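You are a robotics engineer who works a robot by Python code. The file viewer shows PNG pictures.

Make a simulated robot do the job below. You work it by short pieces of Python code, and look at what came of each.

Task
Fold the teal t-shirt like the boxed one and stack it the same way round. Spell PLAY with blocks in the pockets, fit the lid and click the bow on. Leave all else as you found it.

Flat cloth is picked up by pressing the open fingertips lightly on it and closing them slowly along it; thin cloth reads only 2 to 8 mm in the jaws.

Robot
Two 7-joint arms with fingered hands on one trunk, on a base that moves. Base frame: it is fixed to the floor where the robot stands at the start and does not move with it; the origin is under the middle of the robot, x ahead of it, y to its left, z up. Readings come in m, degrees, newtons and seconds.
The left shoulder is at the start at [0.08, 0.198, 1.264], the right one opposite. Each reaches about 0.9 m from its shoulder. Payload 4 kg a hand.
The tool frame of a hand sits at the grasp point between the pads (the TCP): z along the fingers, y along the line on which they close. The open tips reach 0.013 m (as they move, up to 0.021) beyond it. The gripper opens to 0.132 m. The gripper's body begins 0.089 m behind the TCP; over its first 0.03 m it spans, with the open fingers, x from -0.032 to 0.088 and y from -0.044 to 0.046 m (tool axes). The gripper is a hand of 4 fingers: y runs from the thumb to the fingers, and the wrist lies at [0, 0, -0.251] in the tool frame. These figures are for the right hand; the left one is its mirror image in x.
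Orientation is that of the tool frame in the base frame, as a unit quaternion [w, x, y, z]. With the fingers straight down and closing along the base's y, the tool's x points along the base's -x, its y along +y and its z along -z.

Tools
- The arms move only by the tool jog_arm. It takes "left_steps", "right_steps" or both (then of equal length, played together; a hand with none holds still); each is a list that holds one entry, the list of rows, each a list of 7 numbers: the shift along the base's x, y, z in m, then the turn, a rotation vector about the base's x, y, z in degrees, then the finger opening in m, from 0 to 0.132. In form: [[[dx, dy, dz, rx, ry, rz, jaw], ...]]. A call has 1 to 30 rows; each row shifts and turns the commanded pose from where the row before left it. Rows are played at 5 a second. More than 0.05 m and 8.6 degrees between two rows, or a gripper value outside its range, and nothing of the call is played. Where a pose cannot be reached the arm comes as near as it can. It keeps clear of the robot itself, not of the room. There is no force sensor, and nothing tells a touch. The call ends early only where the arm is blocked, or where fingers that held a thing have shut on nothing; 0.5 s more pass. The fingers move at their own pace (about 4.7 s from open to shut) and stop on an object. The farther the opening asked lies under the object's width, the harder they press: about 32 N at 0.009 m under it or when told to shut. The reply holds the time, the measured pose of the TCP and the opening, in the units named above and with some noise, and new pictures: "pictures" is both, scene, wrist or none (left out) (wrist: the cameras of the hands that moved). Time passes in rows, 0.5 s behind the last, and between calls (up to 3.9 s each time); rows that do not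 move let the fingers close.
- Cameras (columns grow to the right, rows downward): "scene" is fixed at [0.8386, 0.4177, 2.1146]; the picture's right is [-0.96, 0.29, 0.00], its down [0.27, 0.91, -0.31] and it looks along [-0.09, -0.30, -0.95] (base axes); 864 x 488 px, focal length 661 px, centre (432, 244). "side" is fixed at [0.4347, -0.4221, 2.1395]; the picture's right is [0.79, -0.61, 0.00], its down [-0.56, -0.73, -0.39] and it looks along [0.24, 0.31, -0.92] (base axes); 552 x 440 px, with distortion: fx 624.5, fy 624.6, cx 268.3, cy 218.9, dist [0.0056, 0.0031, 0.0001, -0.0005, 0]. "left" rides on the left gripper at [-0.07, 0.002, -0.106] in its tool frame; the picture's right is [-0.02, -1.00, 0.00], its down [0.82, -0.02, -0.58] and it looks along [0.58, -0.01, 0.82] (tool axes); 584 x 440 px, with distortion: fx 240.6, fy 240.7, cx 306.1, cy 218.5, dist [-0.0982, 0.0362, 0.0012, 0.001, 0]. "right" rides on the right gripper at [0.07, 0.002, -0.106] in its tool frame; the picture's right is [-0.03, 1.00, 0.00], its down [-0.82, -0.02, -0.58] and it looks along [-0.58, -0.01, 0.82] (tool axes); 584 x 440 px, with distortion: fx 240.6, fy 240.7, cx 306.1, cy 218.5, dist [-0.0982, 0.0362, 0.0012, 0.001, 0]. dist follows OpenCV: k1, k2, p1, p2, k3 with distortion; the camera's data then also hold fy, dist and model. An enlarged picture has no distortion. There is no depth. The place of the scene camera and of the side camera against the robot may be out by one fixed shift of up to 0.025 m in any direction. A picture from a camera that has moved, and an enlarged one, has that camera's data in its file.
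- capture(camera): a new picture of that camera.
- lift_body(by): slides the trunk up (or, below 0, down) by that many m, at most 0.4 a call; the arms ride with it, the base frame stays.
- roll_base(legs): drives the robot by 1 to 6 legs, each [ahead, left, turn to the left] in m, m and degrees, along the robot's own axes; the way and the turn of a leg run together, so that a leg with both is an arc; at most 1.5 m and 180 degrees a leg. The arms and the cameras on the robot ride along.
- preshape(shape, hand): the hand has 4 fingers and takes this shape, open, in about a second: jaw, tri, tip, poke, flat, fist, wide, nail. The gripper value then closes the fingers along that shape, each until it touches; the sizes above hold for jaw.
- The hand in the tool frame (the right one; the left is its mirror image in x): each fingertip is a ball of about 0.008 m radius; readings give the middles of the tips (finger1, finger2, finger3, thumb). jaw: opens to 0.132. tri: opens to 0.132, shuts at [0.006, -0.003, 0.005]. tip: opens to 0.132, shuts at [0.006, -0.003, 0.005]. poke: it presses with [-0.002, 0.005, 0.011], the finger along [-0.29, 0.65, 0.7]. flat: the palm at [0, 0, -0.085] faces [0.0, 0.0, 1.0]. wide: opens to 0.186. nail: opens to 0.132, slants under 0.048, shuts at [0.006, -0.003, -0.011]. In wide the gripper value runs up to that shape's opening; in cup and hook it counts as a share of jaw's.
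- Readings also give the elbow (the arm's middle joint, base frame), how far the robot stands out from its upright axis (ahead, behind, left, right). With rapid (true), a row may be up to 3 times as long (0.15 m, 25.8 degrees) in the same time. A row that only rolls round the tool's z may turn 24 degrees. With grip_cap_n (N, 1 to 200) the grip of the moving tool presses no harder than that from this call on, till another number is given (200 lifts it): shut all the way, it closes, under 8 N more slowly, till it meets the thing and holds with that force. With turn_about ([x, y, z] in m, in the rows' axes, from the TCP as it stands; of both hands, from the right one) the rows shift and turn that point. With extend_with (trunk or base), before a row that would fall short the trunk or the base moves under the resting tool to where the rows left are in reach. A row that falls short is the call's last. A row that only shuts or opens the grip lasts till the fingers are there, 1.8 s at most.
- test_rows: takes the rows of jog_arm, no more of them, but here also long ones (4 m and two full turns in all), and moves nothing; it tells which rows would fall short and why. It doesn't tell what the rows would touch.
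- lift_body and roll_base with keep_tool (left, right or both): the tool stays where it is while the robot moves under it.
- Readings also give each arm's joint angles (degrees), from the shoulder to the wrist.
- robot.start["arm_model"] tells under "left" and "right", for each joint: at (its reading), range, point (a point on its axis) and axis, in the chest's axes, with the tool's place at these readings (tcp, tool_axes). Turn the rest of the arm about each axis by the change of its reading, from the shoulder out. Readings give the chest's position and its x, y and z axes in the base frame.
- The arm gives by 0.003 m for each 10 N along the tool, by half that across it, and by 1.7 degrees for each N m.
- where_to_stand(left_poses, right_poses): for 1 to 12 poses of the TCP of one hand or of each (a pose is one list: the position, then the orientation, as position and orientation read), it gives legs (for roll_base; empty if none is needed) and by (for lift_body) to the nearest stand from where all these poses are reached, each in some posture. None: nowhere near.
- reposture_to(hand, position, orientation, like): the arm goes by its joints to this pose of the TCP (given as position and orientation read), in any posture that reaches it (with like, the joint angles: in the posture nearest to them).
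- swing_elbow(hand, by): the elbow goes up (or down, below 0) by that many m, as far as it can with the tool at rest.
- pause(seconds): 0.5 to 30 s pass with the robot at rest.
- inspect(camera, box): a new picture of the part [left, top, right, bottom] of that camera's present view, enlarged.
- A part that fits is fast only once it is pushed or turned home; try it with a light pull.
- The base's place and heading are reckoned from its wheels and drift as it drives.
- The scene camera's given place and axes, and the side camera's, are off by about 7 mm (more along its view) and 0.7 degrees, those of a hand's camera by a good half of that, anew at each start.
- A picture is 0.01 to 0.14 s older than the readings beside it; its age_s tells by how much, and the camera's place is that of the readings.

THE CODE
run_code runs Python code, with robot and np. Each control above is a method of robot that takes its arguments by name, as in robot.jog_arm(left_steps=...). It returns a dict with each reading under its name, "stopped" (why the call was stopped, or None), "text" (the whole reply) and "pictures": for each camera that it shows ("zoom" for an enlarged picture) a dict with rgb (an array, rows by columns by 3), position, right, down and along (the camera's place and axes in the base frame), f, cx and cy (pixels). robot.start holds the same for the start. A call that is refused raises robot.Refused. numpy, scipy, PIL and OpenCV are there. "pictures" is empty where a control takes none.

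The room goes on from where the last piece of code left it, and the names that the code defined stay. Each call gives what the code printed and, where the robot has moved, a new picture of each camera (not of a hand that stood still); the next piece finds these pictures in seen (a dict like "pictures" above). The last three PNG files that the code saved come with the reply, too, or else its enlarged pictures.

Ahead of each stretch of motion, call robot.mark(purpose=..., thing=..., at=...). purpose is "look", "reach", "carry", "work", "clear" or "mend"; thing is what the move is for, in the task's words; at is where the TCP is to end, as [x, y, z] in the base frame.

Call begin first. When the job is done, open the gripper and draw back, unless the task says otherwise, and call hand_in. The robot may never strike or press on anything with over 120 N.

Request:
begin()

```text
The code runs in /workdir/runs/start0.
t: 0.0
left_position: [0.3327, 0.2004, 0.9208]
left_orientation: [0.0, 0.0, 1.0, 0.0]
left_width: 0.1319
left_shape: jaw
left_fingertips: [[-0.0184, 0.0737, 0.0046], [0.0175, 0.074, 0.0057], [0.0179, -0.0743, 0.005], [-0.0184, -0.0735, 0.0047]]
left_joint angles: [0.7, -64.9, 95.1, 87.0, 109.3, 160.1, -161.4]
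left_elbow: [0.043, 0.197, 1.066]
right_position: [0.4718, -0.1485, 0.9205]
right_orientation: [0.0, 0.0, 1.0, 0.0]
right_width: 0.1319
right_shape: jaw
right_fingertips: [[0.0183, 0.074, 0.0055], [-0.0178, 0.0736, 0.0049], [-0.0188, -0.0742, 0.0053], [0.0183, -0.0741, 0.0053]]
right_joint angles: [-7.1, -23.5, 90.4, 47.9, 115.4, 153.3, 32.6]
right_elbow: [0.181, -0.185, 1.077]
trunk travel left (down, up): [-0.673, 0.167]
robot x, y, heading: [-0.0014, 0.0019, -0.0]
stands out: [0.53, 0.28, 0.28, 0.28]
chest position: [0.0015, 0.0001, 1.2637]
chest axes: [[1.0, 0.0, -0.0012], [0.0, 1.0, -0.0001], [0.0012, 0.0001, 1.0]]
at 0 s; pictures: scene, right, left, side
```

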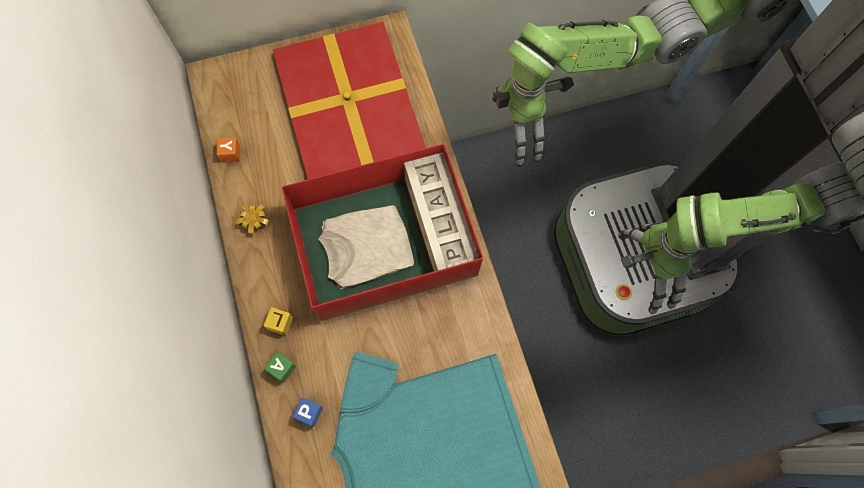

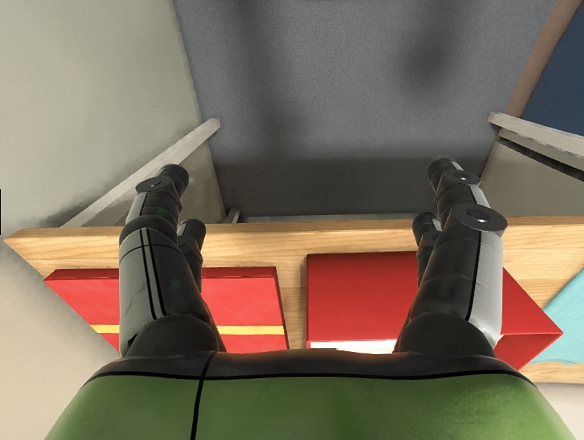

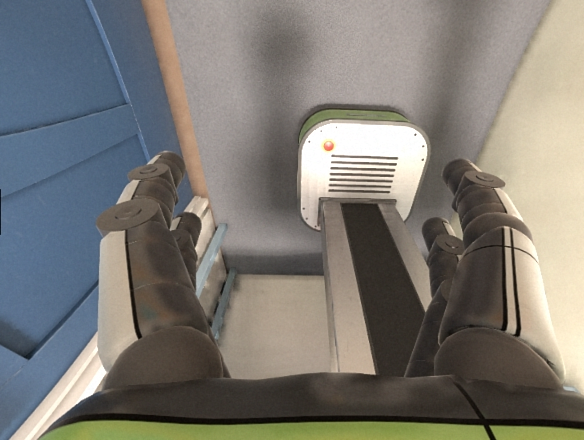

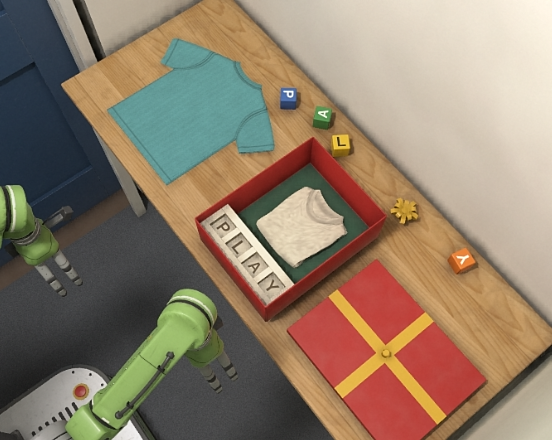

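```python
import numpy as np, cv2, json
from PIL import Image
print(robot.start.keys())
for k,v in robot.start['pictures'].items():
    print(k,{a:(b if a!='rgb' else b.shape) for a,b in v.items()})
print(robot.start['arm_model'])
def insp(cam,box,name):
    r=robot.inspect(camera=cam,box=box)
    p=r['pictures']['zoom']
    Image.fromarray(p['rgb']).save(name+'.png')
    return p
Z={}
Z['box_sc']=insp('scene',[270,130,500,330],'z1')
Z['box_sd']=insp('side',[180,120,400,330],'z2')
Z['sh_sd']=insp('side',[90,20,310,200],'z3')
print({a:(b if a!='rgb' else b.shape) for a,b in Z['box_sc'].items()})
```

```text
dict_keys(['stopped', 'text', 't', 'left_position', 'left_orientation', 'left_width', 'left_shape', 'left_fingertips', 'left_joint angles', 'left_elbow', 'right_position', 'right_orientation', 'right_width', 'right_shape', 'right_fingertips', 'right_joint angles', 'right_elbow', 'trunk travel left (down, up)', 'robot x, y, heading', 'stands out', 'chest position', 'chest axes', 'pictures', 'arm_model'])
scene {'position': array([0.8386, 0.4177, 2.1146]), 'right': array([-0.9576,  0.2881,  0.    ]), 'down': array([ 0.2736,  0.9094, -0.3133]), 'along': array([-0.0903, -0.3   , -0.9497]), 'f': 660.6, 'cx': 432.0, 'cy': 244.0, 'age_s': 0.056, 'rgb': (488, 864, 3)}
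right {'position': array([ 0.4022, -0.1455,  1.0258]), 'right': array([0.0251, 0.9997, 0.0012]), 'down': array([ 0.8161, -0.0212,  0.5775]), 'along': array([ 0.5774, -0.0135, -0.8164]), 'f': 240.6, 'cx': 306.1, 'cy': 218.5, 'fy': 240.7, 'dist': array([-0.0982,  0.0362,  0.0012,  0.001 ,  0.    ]), 'model': 'radial', 'age_s': 0.044, 'rgb': (440, 584, 3)}
left {'position': array([0.4033, 0.2025, 1.0271]), 'right': array([ 2.560e-02, -9.997e-01, -4.000e-04]), 'down': array([-0.8163, -0.0211,  0.5773]), 'along': array([-0.5771, -0.0145, -0.8166]), 'f': 240.6, 'cx': 306.1, 'cy': 218.5, 'fy': 240.7, 'dist': array([-0.0982,  0.0362,  0.0012,  0.001 ,  0.    ]), 'model': 'radial', 'age_s': 0.044, 'rgb': (440, 584, 3)}
side {'position': array([ 0.4347, -0.4221,  2.1395]), 'right': array([ 0.7924, -0.61  ,  0.    ]), 'down': array([-0.5616, -0.7296, -0.3902]), 'along': array([ 0.238 ,  0.3092, -0.9207]), 'f': 624.5, 'cx': 268.3, 'cy': 218.9, 'fy': 624.6, 'dist': array([ 0.0056,  0.0031,  0.0001, -0.0005,  0.    ]), 'model': 'radial', 'age_s': 0.098, 'rgb': (440, 552, 3)}
{'left': {'at': [0.68, -64.95, 95.12, 86.96, 109.33, 160.14, -161.39], 'range': [[-107.0, 107.0], [-66.0, 124.0], [-26.0, 95.0], [2.0, 147.0], [-164.0, 164.0], [-164.0, 164.0], [-172.0, 172.0]], 'point': [[0.0784, 0.1974, 0.1003], [0.0785, 0.1974, 0.0002], [-0.0735, 0.1956, -0.071], [0.0422, 0.197, -0.198], [0.1455, 0.1982, -0.1854], [0.33, 0.2004, -0.0906], [0.3302, 0.2003, -0.1606]], 'axis': [[-0.0012, -0.0001, 1.0], [0.0118, -0.9999, -0.0001], [0.0118, -0.9999, -0.0001], [0.0118, -0.9999, -0.0001], [-0.8894, -0.0105, -0.457], [-0.8216, 0.2769, 0.4983], [-0.0021, 0.0005, 1.0]], 'slides': [False, False, False, False, False, False, False], 'tcp': [0.3306, 0.2002, -0.342], 'tool_axes': [[-1.0, 0.0004, -0.0021], [0.0004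, 1.0, -0.0005], [0.0021, -0.0005, -1.0]]}, 'right': {'at': [-7.13, -23.51, 90.42, 47.92, 115.44, 153.26, 32.59], 'range': [[-107.0, 107.0], [-66.0, 124.0], [-26.0, 95.0], [2.0, 147.0], [-164.0, 164.0], [-164.0, 164.0], [-172.0, 172.0]], 'point': [[0.0784, -0.1977, 0.1003], [0.0785, -0.1977, 0.0002], [0.0122, -0.206, -0.1539], [0.1796, -0.185, -0.1864], [0.2825, -0.1721, -0.178], [0.4693, -0.1488, -0.0906], [0.4694, -0.1487, -0.1606]], 'axis': [[0.0012, 0.0001, -1.0], [0.1241, -0.9923, 0.0], [0.1241, -0.9923, 0.0], [0.1241, -0.9923, 0.0], [0.9001, 0.1126, 0.4209], [0.7306, 0.4662, -0.4988], [0.0015, 0.0005, -1.0]], 'slides': [False, False, False, False, False, False, False], 'tcp': [0.4697, -0.1487, -0.342], 'tool_axes': [[-1.0, 0.0005, -0.0015], [0.0005, 1.0, 0.0004], [0.0015, 0.0005, -1.0]]}}
{'position': array([0.8386, 0.4177, 2.1146]), 'right': array([-0.9576,  0.2881,  0.    ]), 'down': array([ 0.2736,  0.9094, -0.3133]), 'along': array([-0.0903, -0.3   , -0.9497]), 'f': 1611.9, 'cx': 546.7, 'cy': 278.2, 'age_s': 0.056, 'rgb': (488, 864, 3)}
at 0 s; pictures: z1.png, z2.png, z3.png
```

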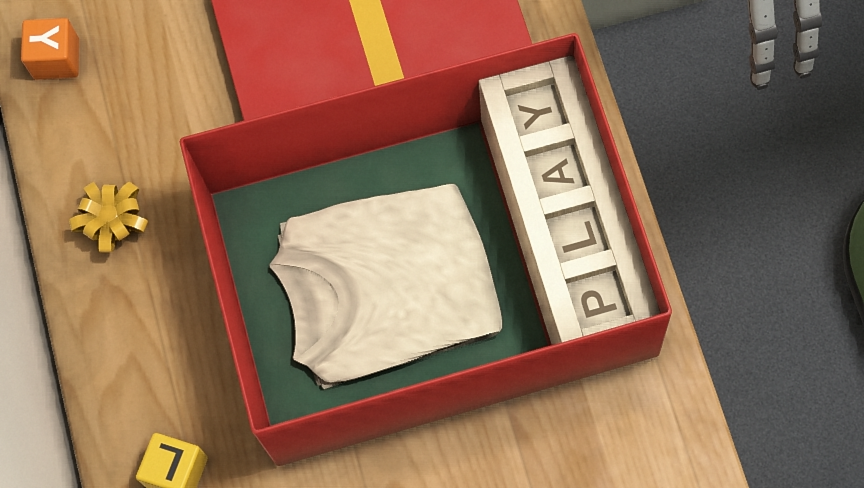

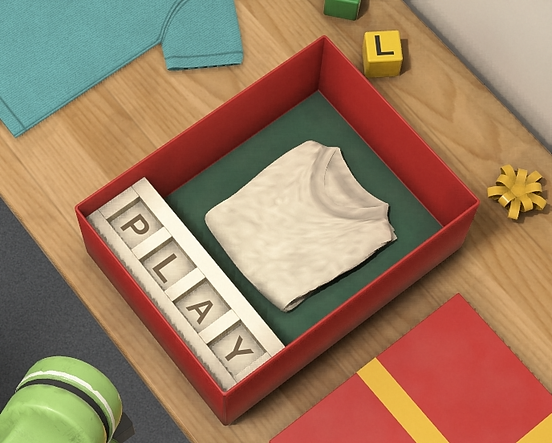

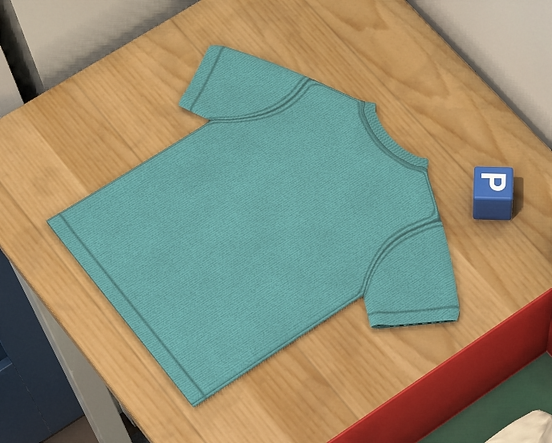

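```python
Z['bs_sc']=insp('scene',[295,195,439,300],'z1')
Z['bs_sd']=insp('side',[245,175,360,275],'z2')
Z['sh_sc']=insp('scene',[290,340,560,488],'z3')
```

```text
at 0 s; pictures: z1.png, z2.png, z3.png
```

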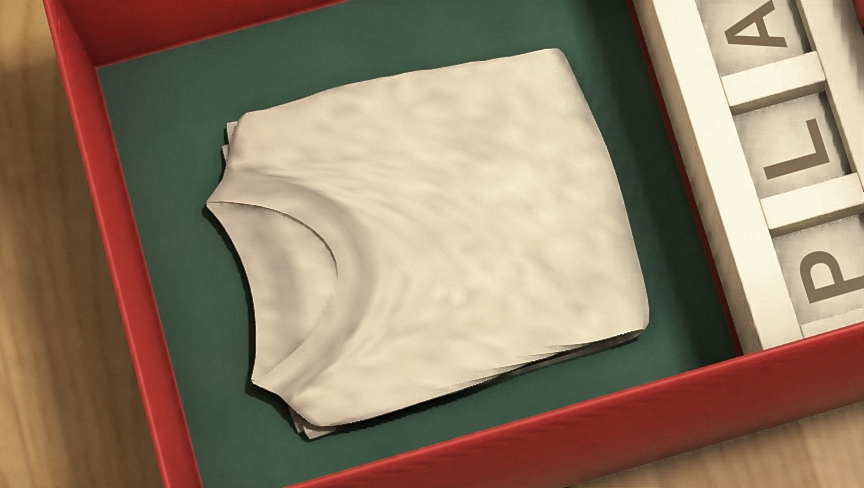

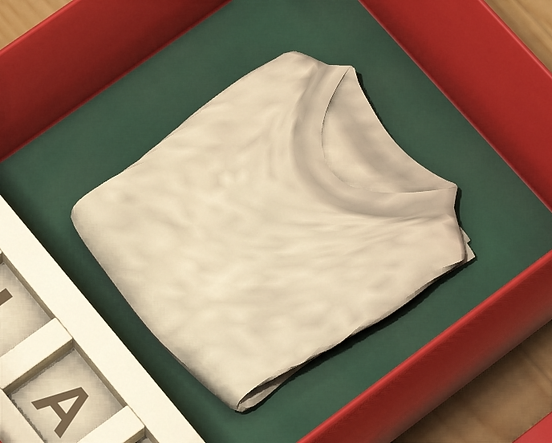

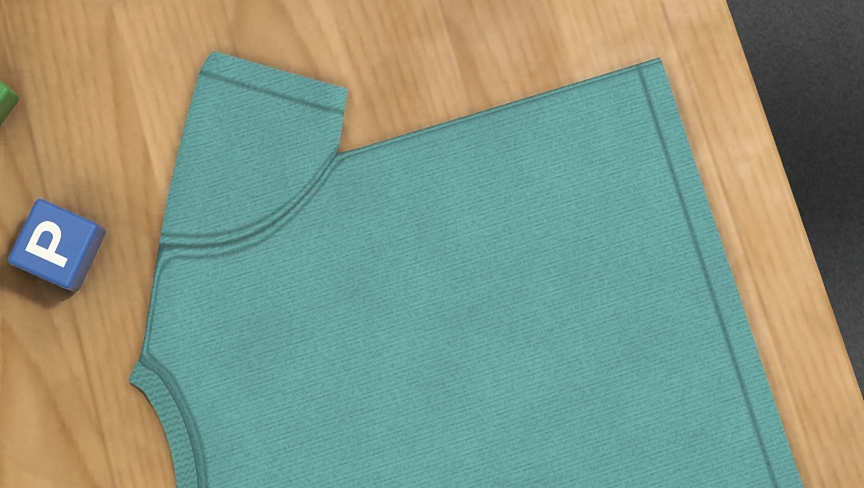

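```python
Z['bl_sc']=insp('scene',[210,295,400,440],'z1')
Z['bl_sd']=insp('side',[265,75,375,165],'z2')
Z['bow_sc']=insp('scene',[190,130,334,245],'z3')
```

```text
at 0 s; pictures: z1.png, z2.png, z3.png
```

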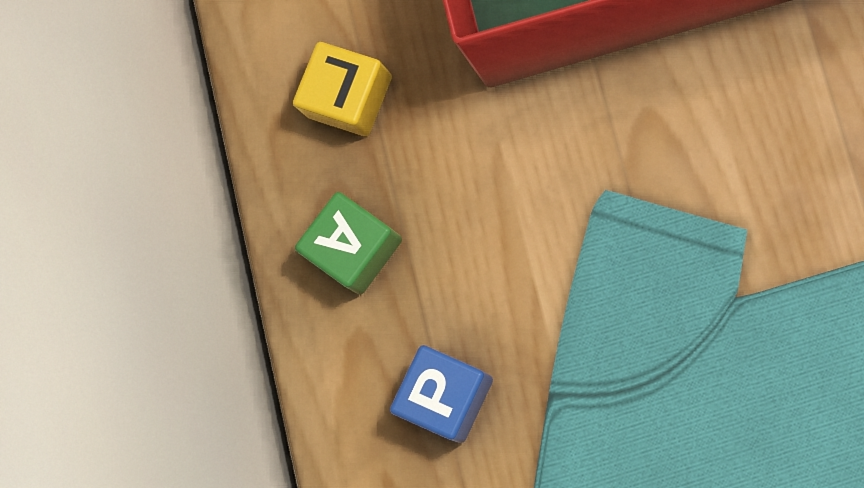

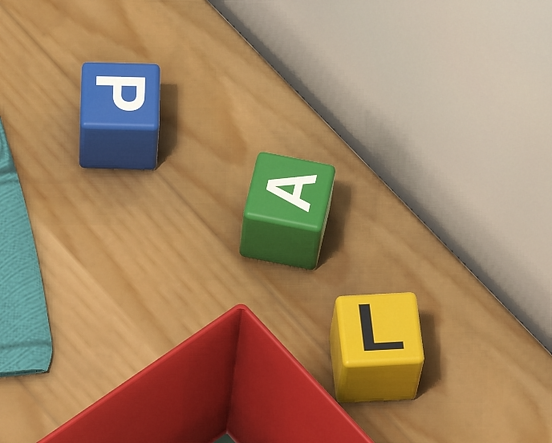

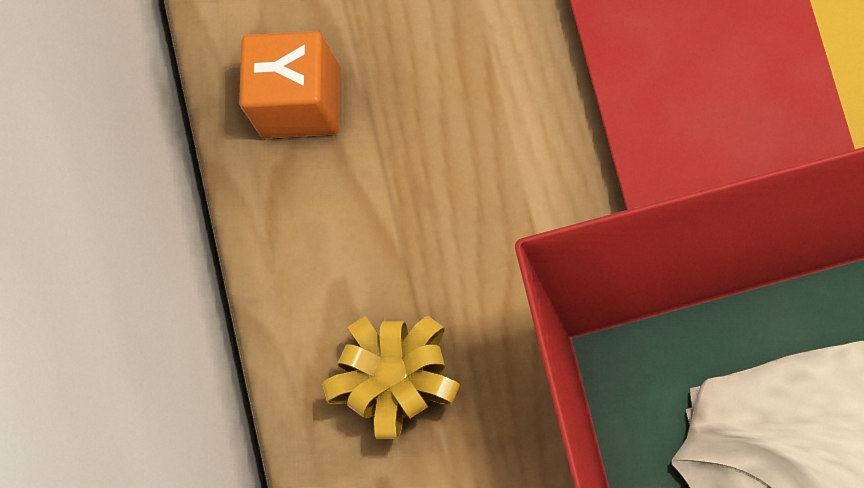

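```python
Z['lid_sc']=insp('scene',[210,10,500,185],'z1')
Z['lid_sd']=insp('side',[275,250,500,440],'z2')
Z['bow_sd']=insp('side',[385,190,480,280],'z3')
```

```text
at 0 s; pictures: z1.png, z2.png, z3.png
```

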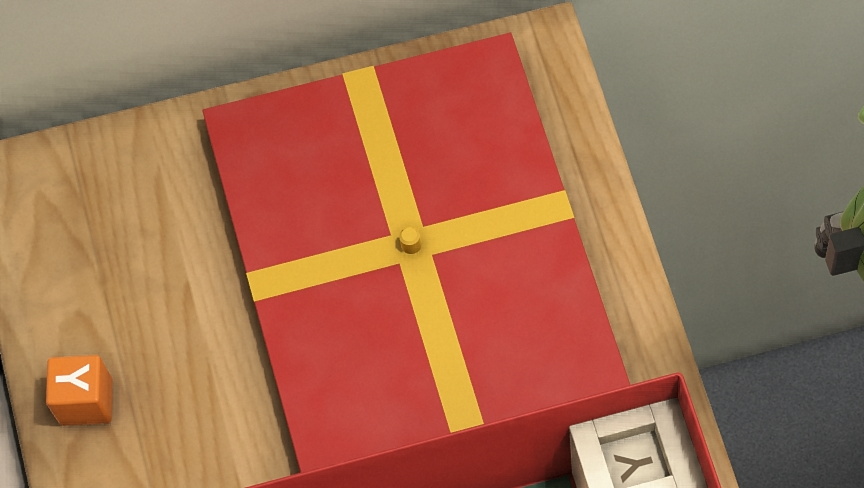

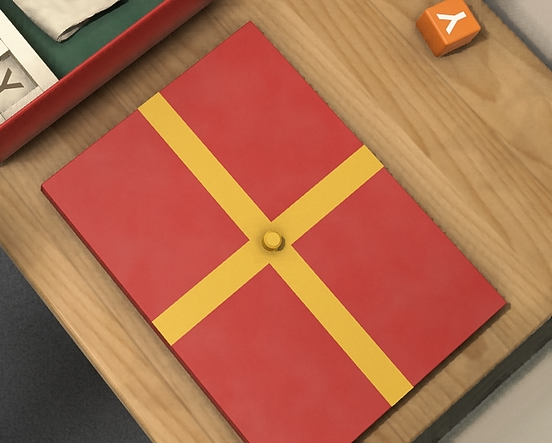

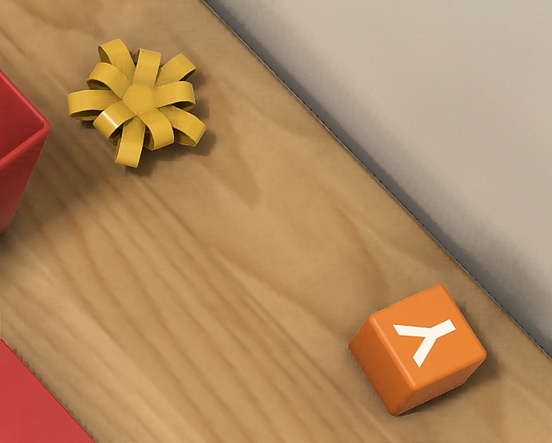

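```python
def ray(p,u,v):
    fy=p.get('fy',p['f'])
    if 'dist' in p and p['dist'] is not None:
        K=np.array([[p['f'],0,p['cx']],[0,fy,p['cy']],[0,0,1.]])
        x,y=cv2.undistortPointsIter(np.array([[[u,v]]],float),K,np.array(p['dist'],float),None,None,(3,100,1e-9))[0,0]
    else:
        x=(u-p['cx'])/p['f']; y=(v-p['cy'])/fy
    d=np.array(p['along'])+x*np.array(p['right'])+y*np.array(p['down'])
    return np.array(p['position'],float),d/np.linalg.norm(d)
def proj(p,X):
    X=np.atleast_2d(np.array(X,float))-p['position']
    R=np.array([p['right'],p['down'],p['along']])
    c=X@R.T
    fy=p.get('fy',p['f'])
    K=np.array([[p['f'],0,p['cx']],[0,fy,p['cy']],[0,0,1.]])
    d=np.array(p.get('dist',np.zeros(5)),float)
    return cv2.projectPoints(c,np.zeros(3),np.zeros(3),K,d)[0][:,0]
def tri(*obs):
    A=np.zeros((3,3));b=np.zeros(3);rs=[]
    for p,u,v in obs:
        o,d=ray(p,u,v);M=np.eye(3)-np.outer(d,d);A+=M;b+=M@o;rs.append((o,M))
    X=np.linalg.solve(A,b)
    return X,[round(float(np.linalg.norm(M@(X-o))),4) for o,M in rs]
def onz(p,u,v,z):
    o,d=ray(p,u,v);return o+d*(z-o[2])/d[2]
np.set_printoptions(precision=4,suppress=True,linewidth=150)
pairs={
'boxtop far left':((Z['box_sc'],255,432),(Z['box_sd'],324,36)),
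'boxtop far right':((Z['box_sc'],181,139),(Z['box_sd'],479,204)),
'boxtop near right':((Z['box_sc'],577,34),(Z['box_sd'],222,397)),
'boxtop near left':((Z['box_sc'],671,313),(Z['box_sd'],75,207)),
'hem right':((Z['sh_sc'],661,58),(Z['sh_sd'],194,406)),
'armpit right':((Z['sh_sc'],341,152),(Z['sh_sd'],364,294)),
'sleeve r low':((Z['sh_sc'],348,89),(Z['sh_sd'],371,327)),
'sleeve r up':((Z['sh_sc'],213,51),(Z['sh_sd'],459,321)),
'collar r':((Z['sh_sc'],129,381),(Z['sh_sd'],428,160)),
'lid far right':((Z['lid_sc'],203,110),(Z['lid_sd'],510,305)),
'stud top':((Z['lid_sc'],409,235),(Z['lid_sd'],272,239)),
'rib far':((Z['lid_sc'],250,286),(Z['lid_sd'],374,155)),
'rib near':((Z['lid_sc'],570,204),(Z['lid_sd'],162,333)),
'rib right':((Z['lid_sc'],358,70),(Z['lid_sd'],402,396)),
'bow':((Z['bow_sc'],390,372),(Z['bow_sd'],141,99)),
'Y':((Z['bow_sc'],281,68),(Z['bow_sd'],429,338)),
'P':((Z['bl_sc'],438,393),(Z['bl_sd'],120,94)),
'A':((Z['bl_sc'],343,239),(Z['bl_sd'],290,189)),
'L':((Z['bl_sc'],338,84),(Z['bl_sd'],380,327)),
'w collar L':((Z['bs_sc'],251,381),(Z['bs_sd'],353,66)),
'w collar R':((Z['bs_sc'],207,204),(Z['bs_sd'],457,185)),
'w near R':((Z['bs_sc'],560,49),(Z['bs_sd'],238,409)),
'w near L':((Z['bs_sc'],647,326),(Z['bs_sd'],73,208)),
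}
for k,o in pairs.items(): print(k,*tri(*o))
Z['h_sc']=insp('scene',[460,70,604,180],'z1')
Z['h_sd']=insp('side',[170,320,270,410],'z2')
Z['hl_sd']=insp('side',[0,200,110,310],'z3')
```

```text
boxtop far left [0.9675 0.0914 0.8976] [0.0073, 0.0073]
boxtop far right [ 0.9668 -0.1607  0.9033] [0.0082, 0.0082]
boxtop near right [ 0.6329 -0.1603  0.9036] [0.0052, 0.0052]
boxtop near left [0.6341 0.091  0.8987] [0.0037, 0.0037]
hem right [0.6499 0.257  0.7721] [0.0034, 0.0034]
armpit right [0.8592 0.2558 0.7738] [0.0044, 0.0044]
sleeve r low [0.8432 0.22   0.7742] [0.0057, 0.0057]
sleeve r up [0.9186 0.1721 0.7725] [0.0058, 0.0058]
collar r [1.0174 0.3507 0.7635] [0.0076, 0.0076]
lid far right [ 0.9238 -0.5474  0.8102] [0.0065, 0.0065]
stud top [ 0.7903 -0.3746  0.827 ] [0.007, 0.007]
rib far [ 0.9218 -0.374   0.8134] [0.0078, 0.0078]
rib near [ 0.6597 -0.3758  0.8114] [0.0048, 0.0048]
rib right [ 0.7919 -0.5447  0.8154] [0.0067, 0.0067]
bow [ 1.0527 -0.155   0.8101] [0.0087, 0.0087]
Y [ 1.0689 -0.3253  0.8262] [0.0089, 0.0089]
P [1.0358 0.2638 0.807 ] [0.0075, 0.0075]
A [1.0671 0.1641 0.8121] [0.0082, 0.0082]
L [1.05   0.0744 0.8146] [0.0078, 0.0078]
w collar L [0.9329 0.0112 0.7949] [0.0076, 0.0076]
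w collar R [ 0.9324 -0.0758  0.7938] [0.0073, 0.0073]
w near R [ 0.7604 -0.1026  0.7959] [0.0053, 0.0053]
w near L [0.7598 0.0369 0.7978] [0.0047, 0.0047]
at 0 s; pictures: z1.png, z2.png, z3.png
```

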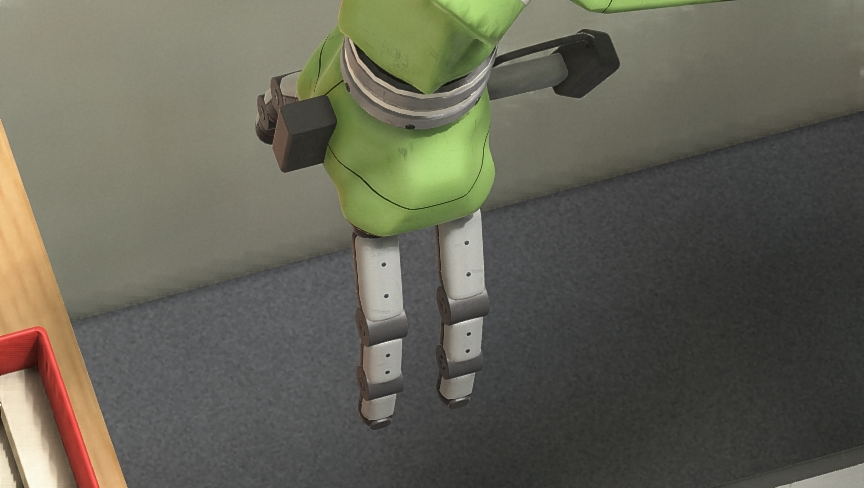

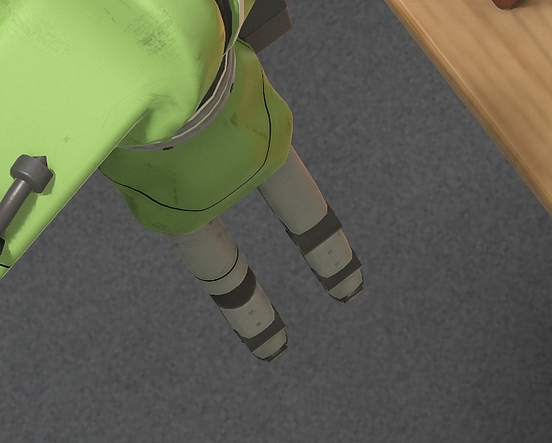

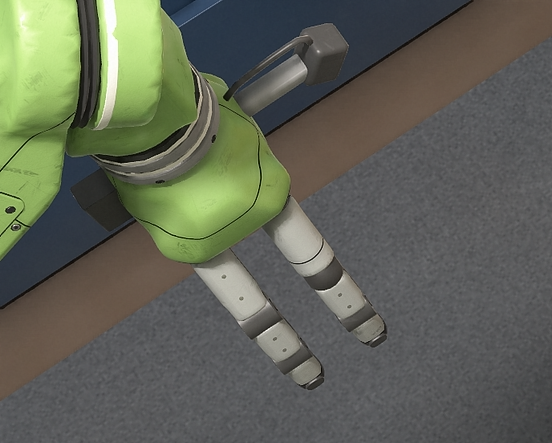

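```python
from scipy.spatial.transform import Rotation as Rot
def q2R(q): return Rot.from_quat([q[1],q[2],q[3],q[0]]).as_matrix()
def R2q(R):
    q=Rot.from_matrix(R).as_quat(); return [float(q[3]),float(q[0]),float(q[1]),float(q[2])]
def tips(r,h):
    R=q2R(r[h+'_orientation']); return np.array(r[h+'_position'])+np.array(r[h+'_fingertips'])@R.T
S=robot.start
Z['hl_sc']=insp('scene',[590,215,734,325],'z3')
def overlay(p,X,name,rad=None,scale=1):
    im=cv2.resize(p['rgb'],None,fx=scale,fy=scale,interpolation=cv2.INTER_CUBIC).copy()
    for x,(u,v) in zip(np.atleast_2d(X),proj(p,X)):
        r=3 if rad is None else rad*p['f']/((x-p['position'])@p['along'])
        cv2.circle(im,(int(round((u+.5)*scale-.5)),int(round((v+.5)*scale-.5))),int(round(r*scale)),(255,0,255),1)
    if name: Image.fromarray(im).save(name+'.png')
    return im
T=np.vstack([tips(S,'left'),tips(S,'right')])
a=overlay(Z['h_sc'],T,None,0.008);b=overlay(Z['hl_sc'],T,None,0.008)
Image.fromarray(np.vstack([a,b])).save('z1.png')
a=overlay(Z['h_sd'],T,None,0.008);b=overlay(Z['hl_sd'],T,None,0.008)
Image.fromarray(np.hstack([a,b])).save('z2.png')
for k in ['h_sc','hl_sc','h_sd','hl_sd']: print(k,proj(Z[k],T).round(1).tolist())
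Z['r0']=insp('right',[0,180,584,400],'z3')
print({a:(b if a!='rgb' else b.shape) for a,b in Z['r0'].items()})
```

```text
h_sc [[1006.1, 1038.6], [1084.8, 1015.7], [949.5, 696.2], [872.7, 720.3], [491.7, 379.1], [416.0, 398.8], [308.3, 122.7], [383.8, 102.7]]
hl_sc [[429.3, 395.4], [508.0, 372.5], [372.7, 53.0], [295.9, 77.1], [-85.1, -264.1], [-160.8, -244.4], [-268.5, -520.5], [-193.0, -540.5]]
h_sd [[-629.1, -459.6], [-702.6, -411.7], [-528.5, -146.0], [-453.3, -199.2], [24.2, 32.7], [98.5, -20.5], [315.7, 272.3], [238.3, 331.5]]
hl_sd [[199.3, 107.1], [139.2, 146.3], [281.7, 363.7], [343.2, 320.2], [734.0, 510.0], [794.8, 466.4], [972.5, 706.0], [909.2, 754.5]]
{'position': array([ 0.4022, -0.1455,  1.0258]), 'right': array([0.0251, 0.9997, 0.0012]), 'down': array([ 0.8161, -0.0212,  0.5775]), 'along': array([ 0.5774, -0.0135, -0.8164]), 'f': 225.7, 'cx': 305.9, 'cy': 210.6, 'age_s': 0.044, 'rgb': (443, 584, 3)}
at 0 s; pictures: z1.png, z2.png, z3.png
```

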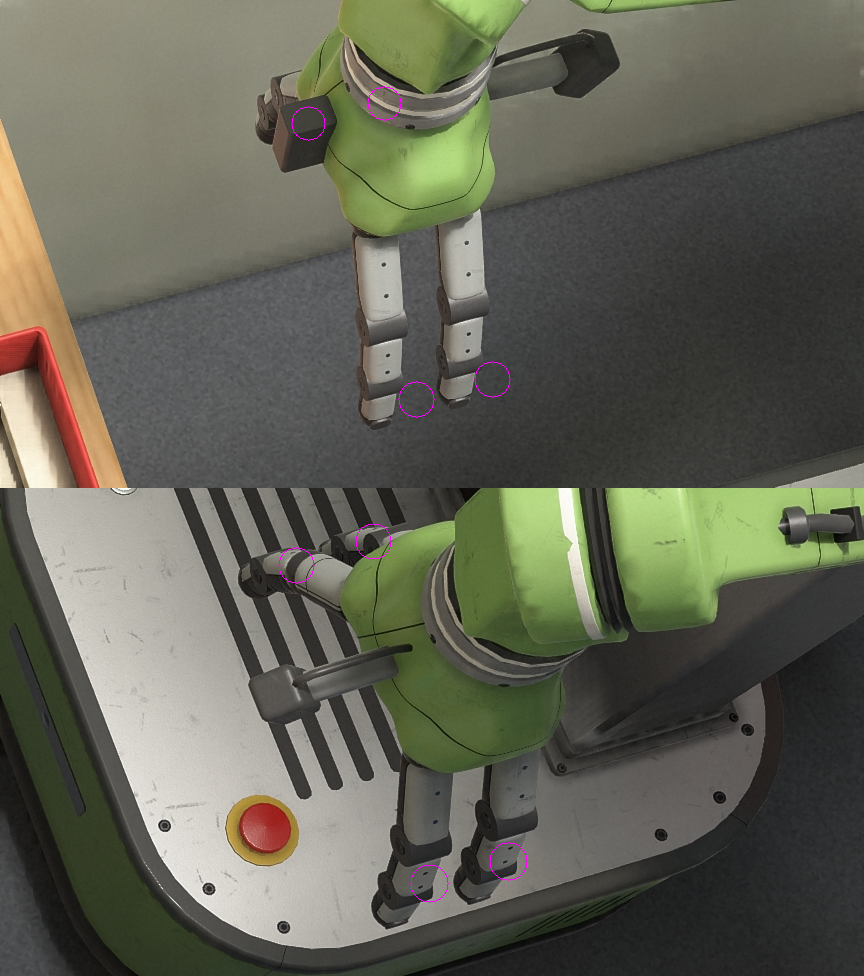

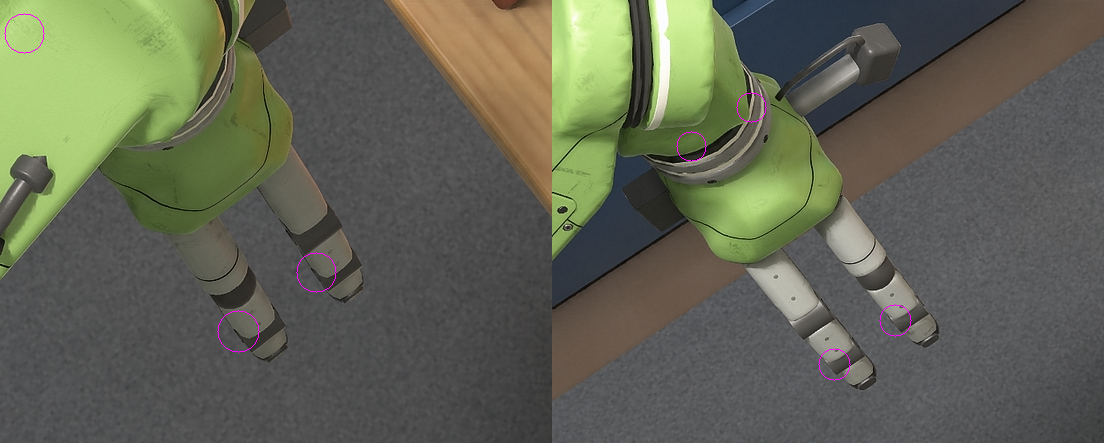

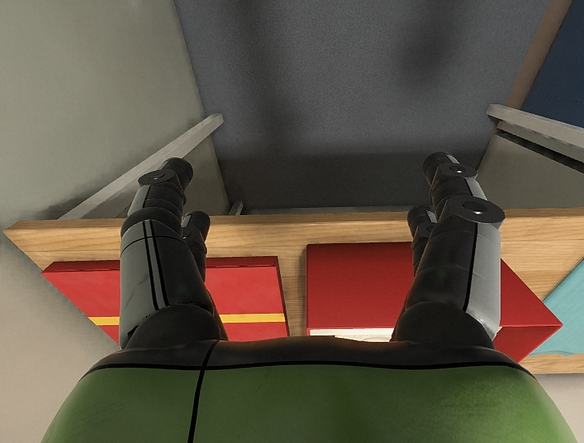

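```python
Z['r1']=insp('right',[0,205,130,305],'z1')
Z['r2']=insp('right',[220,235,380,355],'z2')
Z['r3']=insp('right',[460,230,584,370],'z3')
for k in ['r1','r2','r3']: print({a:(b if a!='rgb' else b.shape) for a,b in Z[k].items() if a in('f','cx','cy','rgb')})
```

```text
{'f': 993.0, 'cx': 1346.5, 'cy': 61.7, 'rgb': (443, 584, 3)}
{'f': 845.9, 'cx': 315.1, 'cy': -56.8, 'rgb': (443, 584, 3)}
{'f': 713.0, 'cx': -383.0, 'cy': -34.9, 'rgb': (443, 584, 3)}
at 0 s; pictures: z1.png, z2.png, z3.png
```

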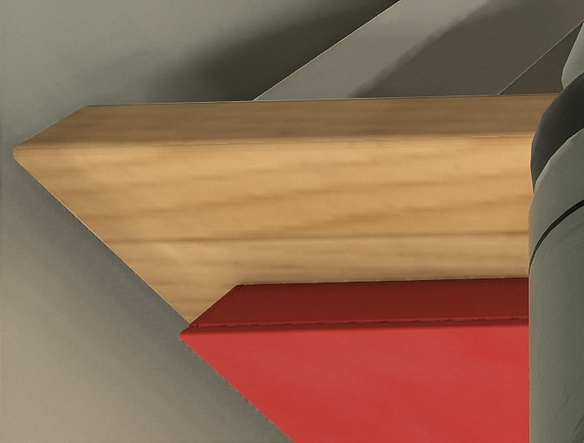

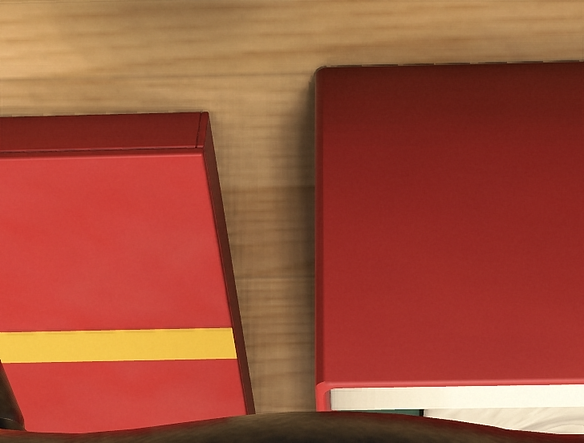

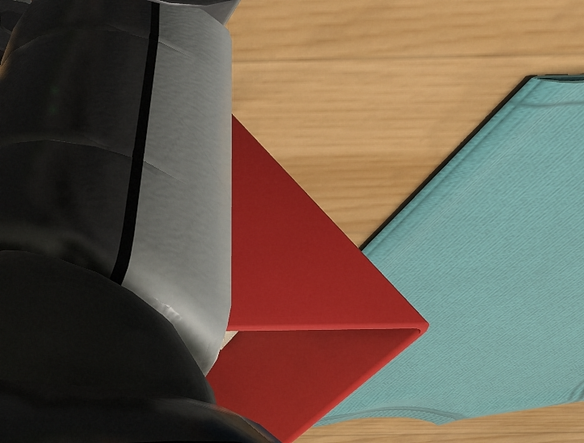

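```python
Z['rack_sc']=insp('scene',[330,138,570,286],'z1')
Z['rack_sd']=insp('side',[188,198,308,328],'z2')
Z['full_sd']=insp('side',[0,0,552,440],'z3')
```

```text
at 0 s; pictures: z1.png, z2.png, z3.png
```

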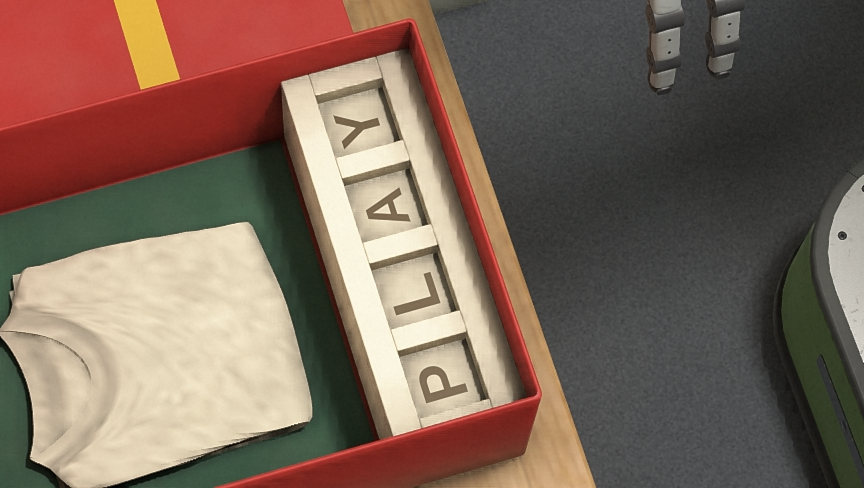

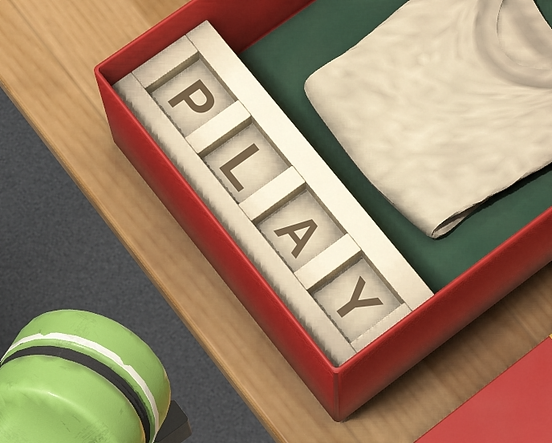

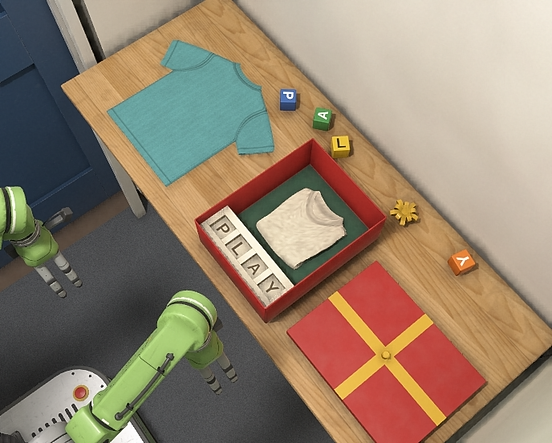

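```python
from scipy.optimize import least_squares
def corr(p,rv,t):
    R=Rot.from_rotvec(rv).as_matrix();q=dict(p)
    for k in('right','down','along'): q[k]=R@np.array(p[k])
    q['position']=np.array(p['position'])+t
    return q
def camof(k): return 'sc' if k.endswith('_sc') else 'sd' if k.endswith('_sd') else 'r'
TL,TR=tips(S,'left'),tips(S,'right')
known=[('h_sc',456,390,TR[0]),('h_sc',378,411,TR[1]),('h_sc',270,127,TR[2]),
('hl_sc',392,421,TL[0]),('hl_sc',473,397,TL[1]),('hl_sc',256,92,TL[3]),
('h_sd',344,282,TR[2]),('h_sd',268,343,TR[3]),('hl_sd',308,374,TL[2]),('hl_sd',370,331,TL[3])]
# name: (zgroup, obs)
pts={
'bFL':('box',[('box_sc',255,432),('box_sd',324,35)]),
'bFR':('box',[('box_sc',180,139),('box_sd',480,204)]),
'bNR':('box',[('box_sc',577,33),('box_sd',222,398),('rack_sc',413,18),('rack_sd',338,375),('r2',316,383)]),
'bNL':('box',[('box_sc',672,313),('box_sd',75,207),('rack_sc',542,397),('rack_sd',94,68),('r3',430,325)]),
'bNRb':('tab',[('rack_sd',338,422),('r2',316,67)]),
'bNLb':('tab',[('rack_sc',526,455),('rack_sd',113,141)]),
'hemR':('cl',[('sh_sc',661,58),('sh_sd',194,406),('r3',531,77)]),
'apR':('cl',[('sh_sc',341,152),('sh_sd',364,294)]),
'slRl':('cl',[('sh_sc',348,89),('sh_sd',371,327)]),
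'slRu':('cl',[('sh_sc',213,51),('sh_sd',459,321)]),
'colR':('cl',[('sh_sc',129,381),('sh_sd',428,160)]),
'lFR':('lid',[('lid_sc',203,110),('lid_sd',510,305)]),
'lNR':('lid',[('lid_sc',512,33),('r1',178,336)]),
'lNL':('lid',[('lid_sd',41,186),('r2',203,153)]),
'lNLb':('tab',[('r2',208,112),('lid_sd',46,202)]),
'stud':(None,[('lid_sc',409,235),('lid_sd',272,239)]),
'ribF':('lid',[('lid_sc',250,286),('lid_sd',374,155)]),
'ribN':('lid',[('lid_sc',570,204),('lid_sd',162,333)]),
'ribR':('lid',[('lid_sc',358,70),('lid_sd',402,396)]),
'ribL':('lid',[('lid_sd',149,101),('r2',234,342)]),
'tNR':('tab',[('lid_sc',573,1),('r1',12,153)]),
'bow':(None,[('bow_sc',390,372),('bow_sd',141,99)]),
'Y':('blk',[('bow_sc',281,68),('bow_sd',429,338)]),
'P':('blk',[('bl_sc',438,393),('bl_sd',120,94)]),
'A':('blk',[('bl_sc',343,239),('bl_sd',290,189)]),
'L':('blk',[('bl_sc',338,84),('bl_sd',380,327)]),
'wcL':(None,[('bs_sc',251,381),('bs_sd',353,66)]),
'wcR':(None,[('bs_sc',207,204),('bs_sd',457,185)]),
'wNR':(None,[('bs_sc',560,49),('bs_sd',238,409)]),
'wNL':(None,[('bs_sc',647,326),('bs_sd',73,208)]),
'pkP':('pk',[('rack_sc',443,385),('rack_sd',191,98)]),
'pkLc':('pk',[('rack_sc',441,304),('rack_sd',218,170)]),
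'pkAt':('pk',[('rack_sc',366,211),('rack_sd',311,223)]),
'pkYb':('pk',[('rack_sc',379,121),('rack_sd',341,314)]),
}
names=list(pts);groups=['box','tab','cl','lid','blk','pk']
X0=np.array([tri(*[(Z[k],u,v) for k,u,v in pts[n][1]])[0] for n in names])
def unpack(x):
    c={'sc':(x[0:3],x[3:6]+x[18:21]),'sd':(x[6:9],x[9:12]+x[18:21]),'r':(x[12:15],x[15:18])}
    return c,dict(zip(groups,x[21:27])),x[27:].reshape(-1,3)
def res(x,verbose=False):
    c,zg,X=unpack(x);r=[]
    CC={k:corr(Z[k],*c[camof(k)]) for k in set([o[0] for n in names for o in pts[n][1]]+[o[0] for o in known])}
    for k,u,v,P in known:
        e=(proj(CC[k],P)[0]-[u,v]);r+=list(e/4)
        if verbose: print(k,e.round(1))
    for n,P in zip(names,X):
        es=[]
        for k,u,v in pts[n][1]:
            e=(proj(CC[k],P)[0]-[u,v]);r+=list(e/1.5);es.append(e.round(1).tolist())
        if pts[n][0]: r.append((P[2]-zg[pts[n][0]])/0.001)
        if verbose: print(n,P,es)
    r+=list(x[0:3]/0.008)+list(x[3:6]/0.006)+list(x[6:9]/0.008)+list(x[9:12]/0.006)+list(x[12:15]/0.005)+list(x[15:18]/0.003)+list(x[18:21]/0.015)
    r.append((zg['cl']-zg['tab']-0.003)/0.002)
    return np.array(r)
x0=np.r_[np.zeros(21),0.9,0.77,0.77,0.81,0.81,0.85,X0.ravel()]
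sol=least_squares(res,x0,loss='soft_l1',x_scale=0.01)
res(sol.x,True)
CAL,zg,Xs=unpack(sol.x);print(CAL,zg)
PT=dict(zip(names,Xs))
```

```text
h_sc [-1.5 -1. ]
h_sc [-0.3 -2.7]
h_sc [1.3 0.6]
hl_sc [ 0.2 -2.5]
hl_sc [-1.1 -1.1]
hl_sc [4.  2.8]
h_sd [0.5 0.9]
h_sd [-0.5 -1.1]
hl_sd [-0.  -0.7]
hl_sd [-0.9 -1. ]
bFL [0.9466 0.0967 0.9223] [[0.1, 0.5], [0.4, 0.7]]
bFR [ 0.9485 -0.1507  0.9219] [[0.6, -0.4], [0.5, -1.1]]
bNR [ 0.6215 -0.1525  0.9218] [[-0.4, -0.5], [2.6, -1.4], [0.1, -0.6], [-1.6, 0.1], [0.1, -0.0]]
bNL [0.6208 0.0956 0.9225] [[-0.2, 0.4], [-0.3, -0.0], [-0.4, 0.1], [0.1, 0.7], [0.1, -0.1]]
bNRb [ 0.6228 -0.1521  0.8014] [[0.9, 1.1], [0.8, -0.1]]
bNLb [0.62   0.0957 0.801 ] [[0.3, -0.4], [0.2, -0.5]]
hemR [0.6353 0.2567 0.8051] [[-0.4, 0.1], [-0.4, 0.5], [0.1, 0.0]]
apR [0.8383 0.2561 0.8054] [[-1.0, 0.4], [-1.6, 2.0]]
slRl [0.8236 0.2212 0.8053] [[-0.0, 0.5], [0.3, 1.0]]
slRu [0.8966 0.1752 0.805 ] [[-0.6, -0.2], [-1.2, -0.0]]
colR [0.9908 0.3474 0.8049] [[0.3, -0.3], [0.3, -1.2]]
lFR [ 0.9064 -0.5319  0.8241] [[-0.8, -1.8], [-1.6, -0.5]]
lNR [ 0.6477 -0.5329  0.8244] [[0.4, -1.0], [0.2, 0.1]]
lNL [ 0.6438 -0.1952  0.8242] [[-0.6, -0.7], [-0.4, 0.1]]
lNLb [ 0.6469 -0.1964  0.8007] [[-1.0, 0.2], [-2.9, -11.8]]
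stud [ 0.7754 -0.3622  0.8411] [[0.8, 0.2], [0.9, -0.2]]
ribF [ 0.905  -0.3618  0.8248] [[0.2, 1.4], [0.7, 1.0]]
ribN [ 0.6467 -0.3641  0.8247] [[-0.5, 0.5], [-0.3, 0.6]]
ribR [ 0.7777 -0.5313  0.8247] [[0.2, 0.8], [0.4, 0.5]]
ribL [ 0.7738 -0.1943  0.8243] [[-0.3, -0.0], [-0.1, 0.2]]
tNR [ 0.5884 -0.5651  0.8014] [[-0.7, 0.9], [-0.2, -0.2]]
bow [ 1.0309 -0.1444  0.8305] [[0.4, 0.1], [0.4, -0.1]]
Y [ 1.0484 -0.3123  0.8417] [[0.2, -0.1], [0.2, -0.2]]
P [1.01   0.2638 0.8417] [[0.0, -0.2], [-0.1, -0.3]]
A [1.0418 0.1675 0.842 ] [[0.1, 0.4], [0.2, 0.3]]
L [1.0261 0.0802 0.8419] [[-0.6, -0.0], [-0.5, 0.2]]
wcL [0.9126 0.0182 0.8207] [[0.9, 0.2], [1.3, -0.3]]
wcR [ 0.9126 -0.0669  0.817 ] [[0.2, 0.0], [0.2, -0.1]]
wNR [ 0.7446 -0.0938  0.8181] [[-0.6, -0.1], [-0.7, 0.2]]
wNL [0.7433 0.043  0.824 ] [[-1.0, -0.1], [-1.3, 0.2]]
pkP [0.666  0.06   0.8761] [[0.2, 0.2], [0.3, 0.2]]
pkLc [0.6515 0.0106 0.8754] [[1.0, -1.0], [0.5, -1.8]]
pkAt [ 0.6778 -0.057   0.8765] [[1.6, 1.4], [4.6, 0.6]]
pkYb [ 0.6543 -0.1132  0.876 ] [[-0.6, -0.2], [-0.7, 0.1]]
{'sc': (array([0.002 , 0.0105, 0.0043]), array([-0.0117, -0.0065, -0.0174])), 'sd': (array([ 0.0074, -0.0011,  0.0014]), array([-0.0079,  0.0002,  0.0036])), 'r': (array([-0.0002, -0.0016, -0.0015]), array([-0.0036, -0.0015,  0.0104]))} {'box': np.float64(0.9221016021274825), 'tab': np.float64(0.8012130175656721), 'cl': np.float64(0.8050987476792028), 'lid': np.float64(0.8244567739867938), 'blk': np.float64(0.8418078151016826), 'pk': np.float64(0.8760195573427244)}
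at 0 s; pictures: none, as the robot has not moved
```

```python
def C(p,cam): return corr(p,*CAL[cam])
def ortho(p,xr,yr,z,res=0.001,grid=0.05,name=None):
    # picture: up = +x, left = +y
    xs=np.arange(xr[1],xr[0],-res);ys=np.arange(yr[1],yr[0],-res)
    XX,YY=np.meshgrid(xs,ys,indexing='ij')
    P=np.stack([XX.ravel(),YY.ravel(),np.full(XX.size,z)],1)
    c=(P-p['position'])@np.array([p['right'],p['down'],p['along']]).T
    zc=np.where(c[:,2]>1e-3,c[:,2],1e-3)
    x=c[:,0]/zc;y=c[:,1]/zc
    d=p.get('dist')
    r2=x*x+y*y
    if d is not None:
        k=1+d[0]*r2+d[1]*r2**2+d[4]*r2**3
        x,y=x*k+2*d[2]*x*y+d[3]*(r2+2*x*x),y*k+d[2]*(r2+2*y*y)+2*d[3]*x*y
    u=(x*p['f']+p['cx']).reshape(XX.shape).astype(np.float32);v=(y*p.get('fy',p['f'])+p['cy']).reshape(XX.shape).astype(np.float32)
    u[(r2>6).reshape(XX.shape)]=-10
    im=cv2.remap(p['rgb'],u,v,cv2.INTER_CUBIC).copy()
    if grid:
        ov=im.copy()
        for gx in np.arange(np.ceil(xr[0]/grid)*grid,xr[1],grid):
            r=int(round((xr[1]-gx)/res));cv2.line(ov,(0,r),(im.shape[1],r),(255,255,255),1)
        for gy in np.arange(np.ceil(yr[0]/grid)*grid,yr[1],grid):
            cc=int(round((yr[1]-gy)/res));cv2.line(ov,(cc,0),(cc,im.shape[0]),(255,255,255),1)
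        im=cv2.addWeighted(im,0.7,ov,0.3,0)
        for gx in np.arange(np.ceil(xr[0]/grid)*grid,xr[1],grid):
            r=int(round((xr[1]-gx)/res));cv2.putText(im,'%.2f'%gx,(2,r-2),0,0.38,(255,255,0),1)
        for gy in np.arange(np.ceil(yr[0]/grid)*grid,yr[1],grid):
            cc=int(round((yr[1]-gy)/res));cv2.putText(im,'%.2f'%gy,(cc+2,10),0,0.38,(255,255,0),1)
    if name: Image.fromarray(im).save(name+'.png')
    return im
ortho(C(Z['sh_sd'],'sd'),(0.56,1.1),(0.1,0.72),0.805,res=0.0007,name='z1')
ortho(C(Z['box_sc'],'sc'),(0.6,0.98),(-0.18,0.12),0.82,res=0.0005,name='z2')
ortho(C(Z['full_sd'],'sd'),(0.0,1.2),(-0.7,0.9),0.80,res=0.0016,grid=0.1,name='z3')
p=C(Z['sh_sd'],'sd')
for n,(u,v) in dict(hemL=(47,220),hemR=(194,406),apL=(210,120),apR=(364,294),slLl=(179,104),slLu=(212,45),shL=(311,79),colL=(374,103),colR=(428,160),shR=(441,221),slRu=(459,321),slRl=(371,327)).items(): print(n,onz(p,u,v,0.805))
```

```text
hemL [0.6351 0.5265 0.805 ]
hemR [0.6359 0.257  0.805 ]
apL [0.8376 0.5277 0.805 ]
apR [0.841  0.2571 0.805 ]
slLl [0.8231 0.565  0.805 ]
slLu [0.8948 0.6083 0.805 ]
shL [0.9533 0.5058 0.805 ]
colL [0.9881 0.4393 0.805 ]
colR [0.9895 0.3463 0.805 ]
shR [0.9546 0.2784 0.805 ]
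slRu [0.8975 0.1745 0.805 ]
slRl [0.8241 0.2225 0.805 ]
at 0 s; pictures: z1.png, z2.png, z3.png
```

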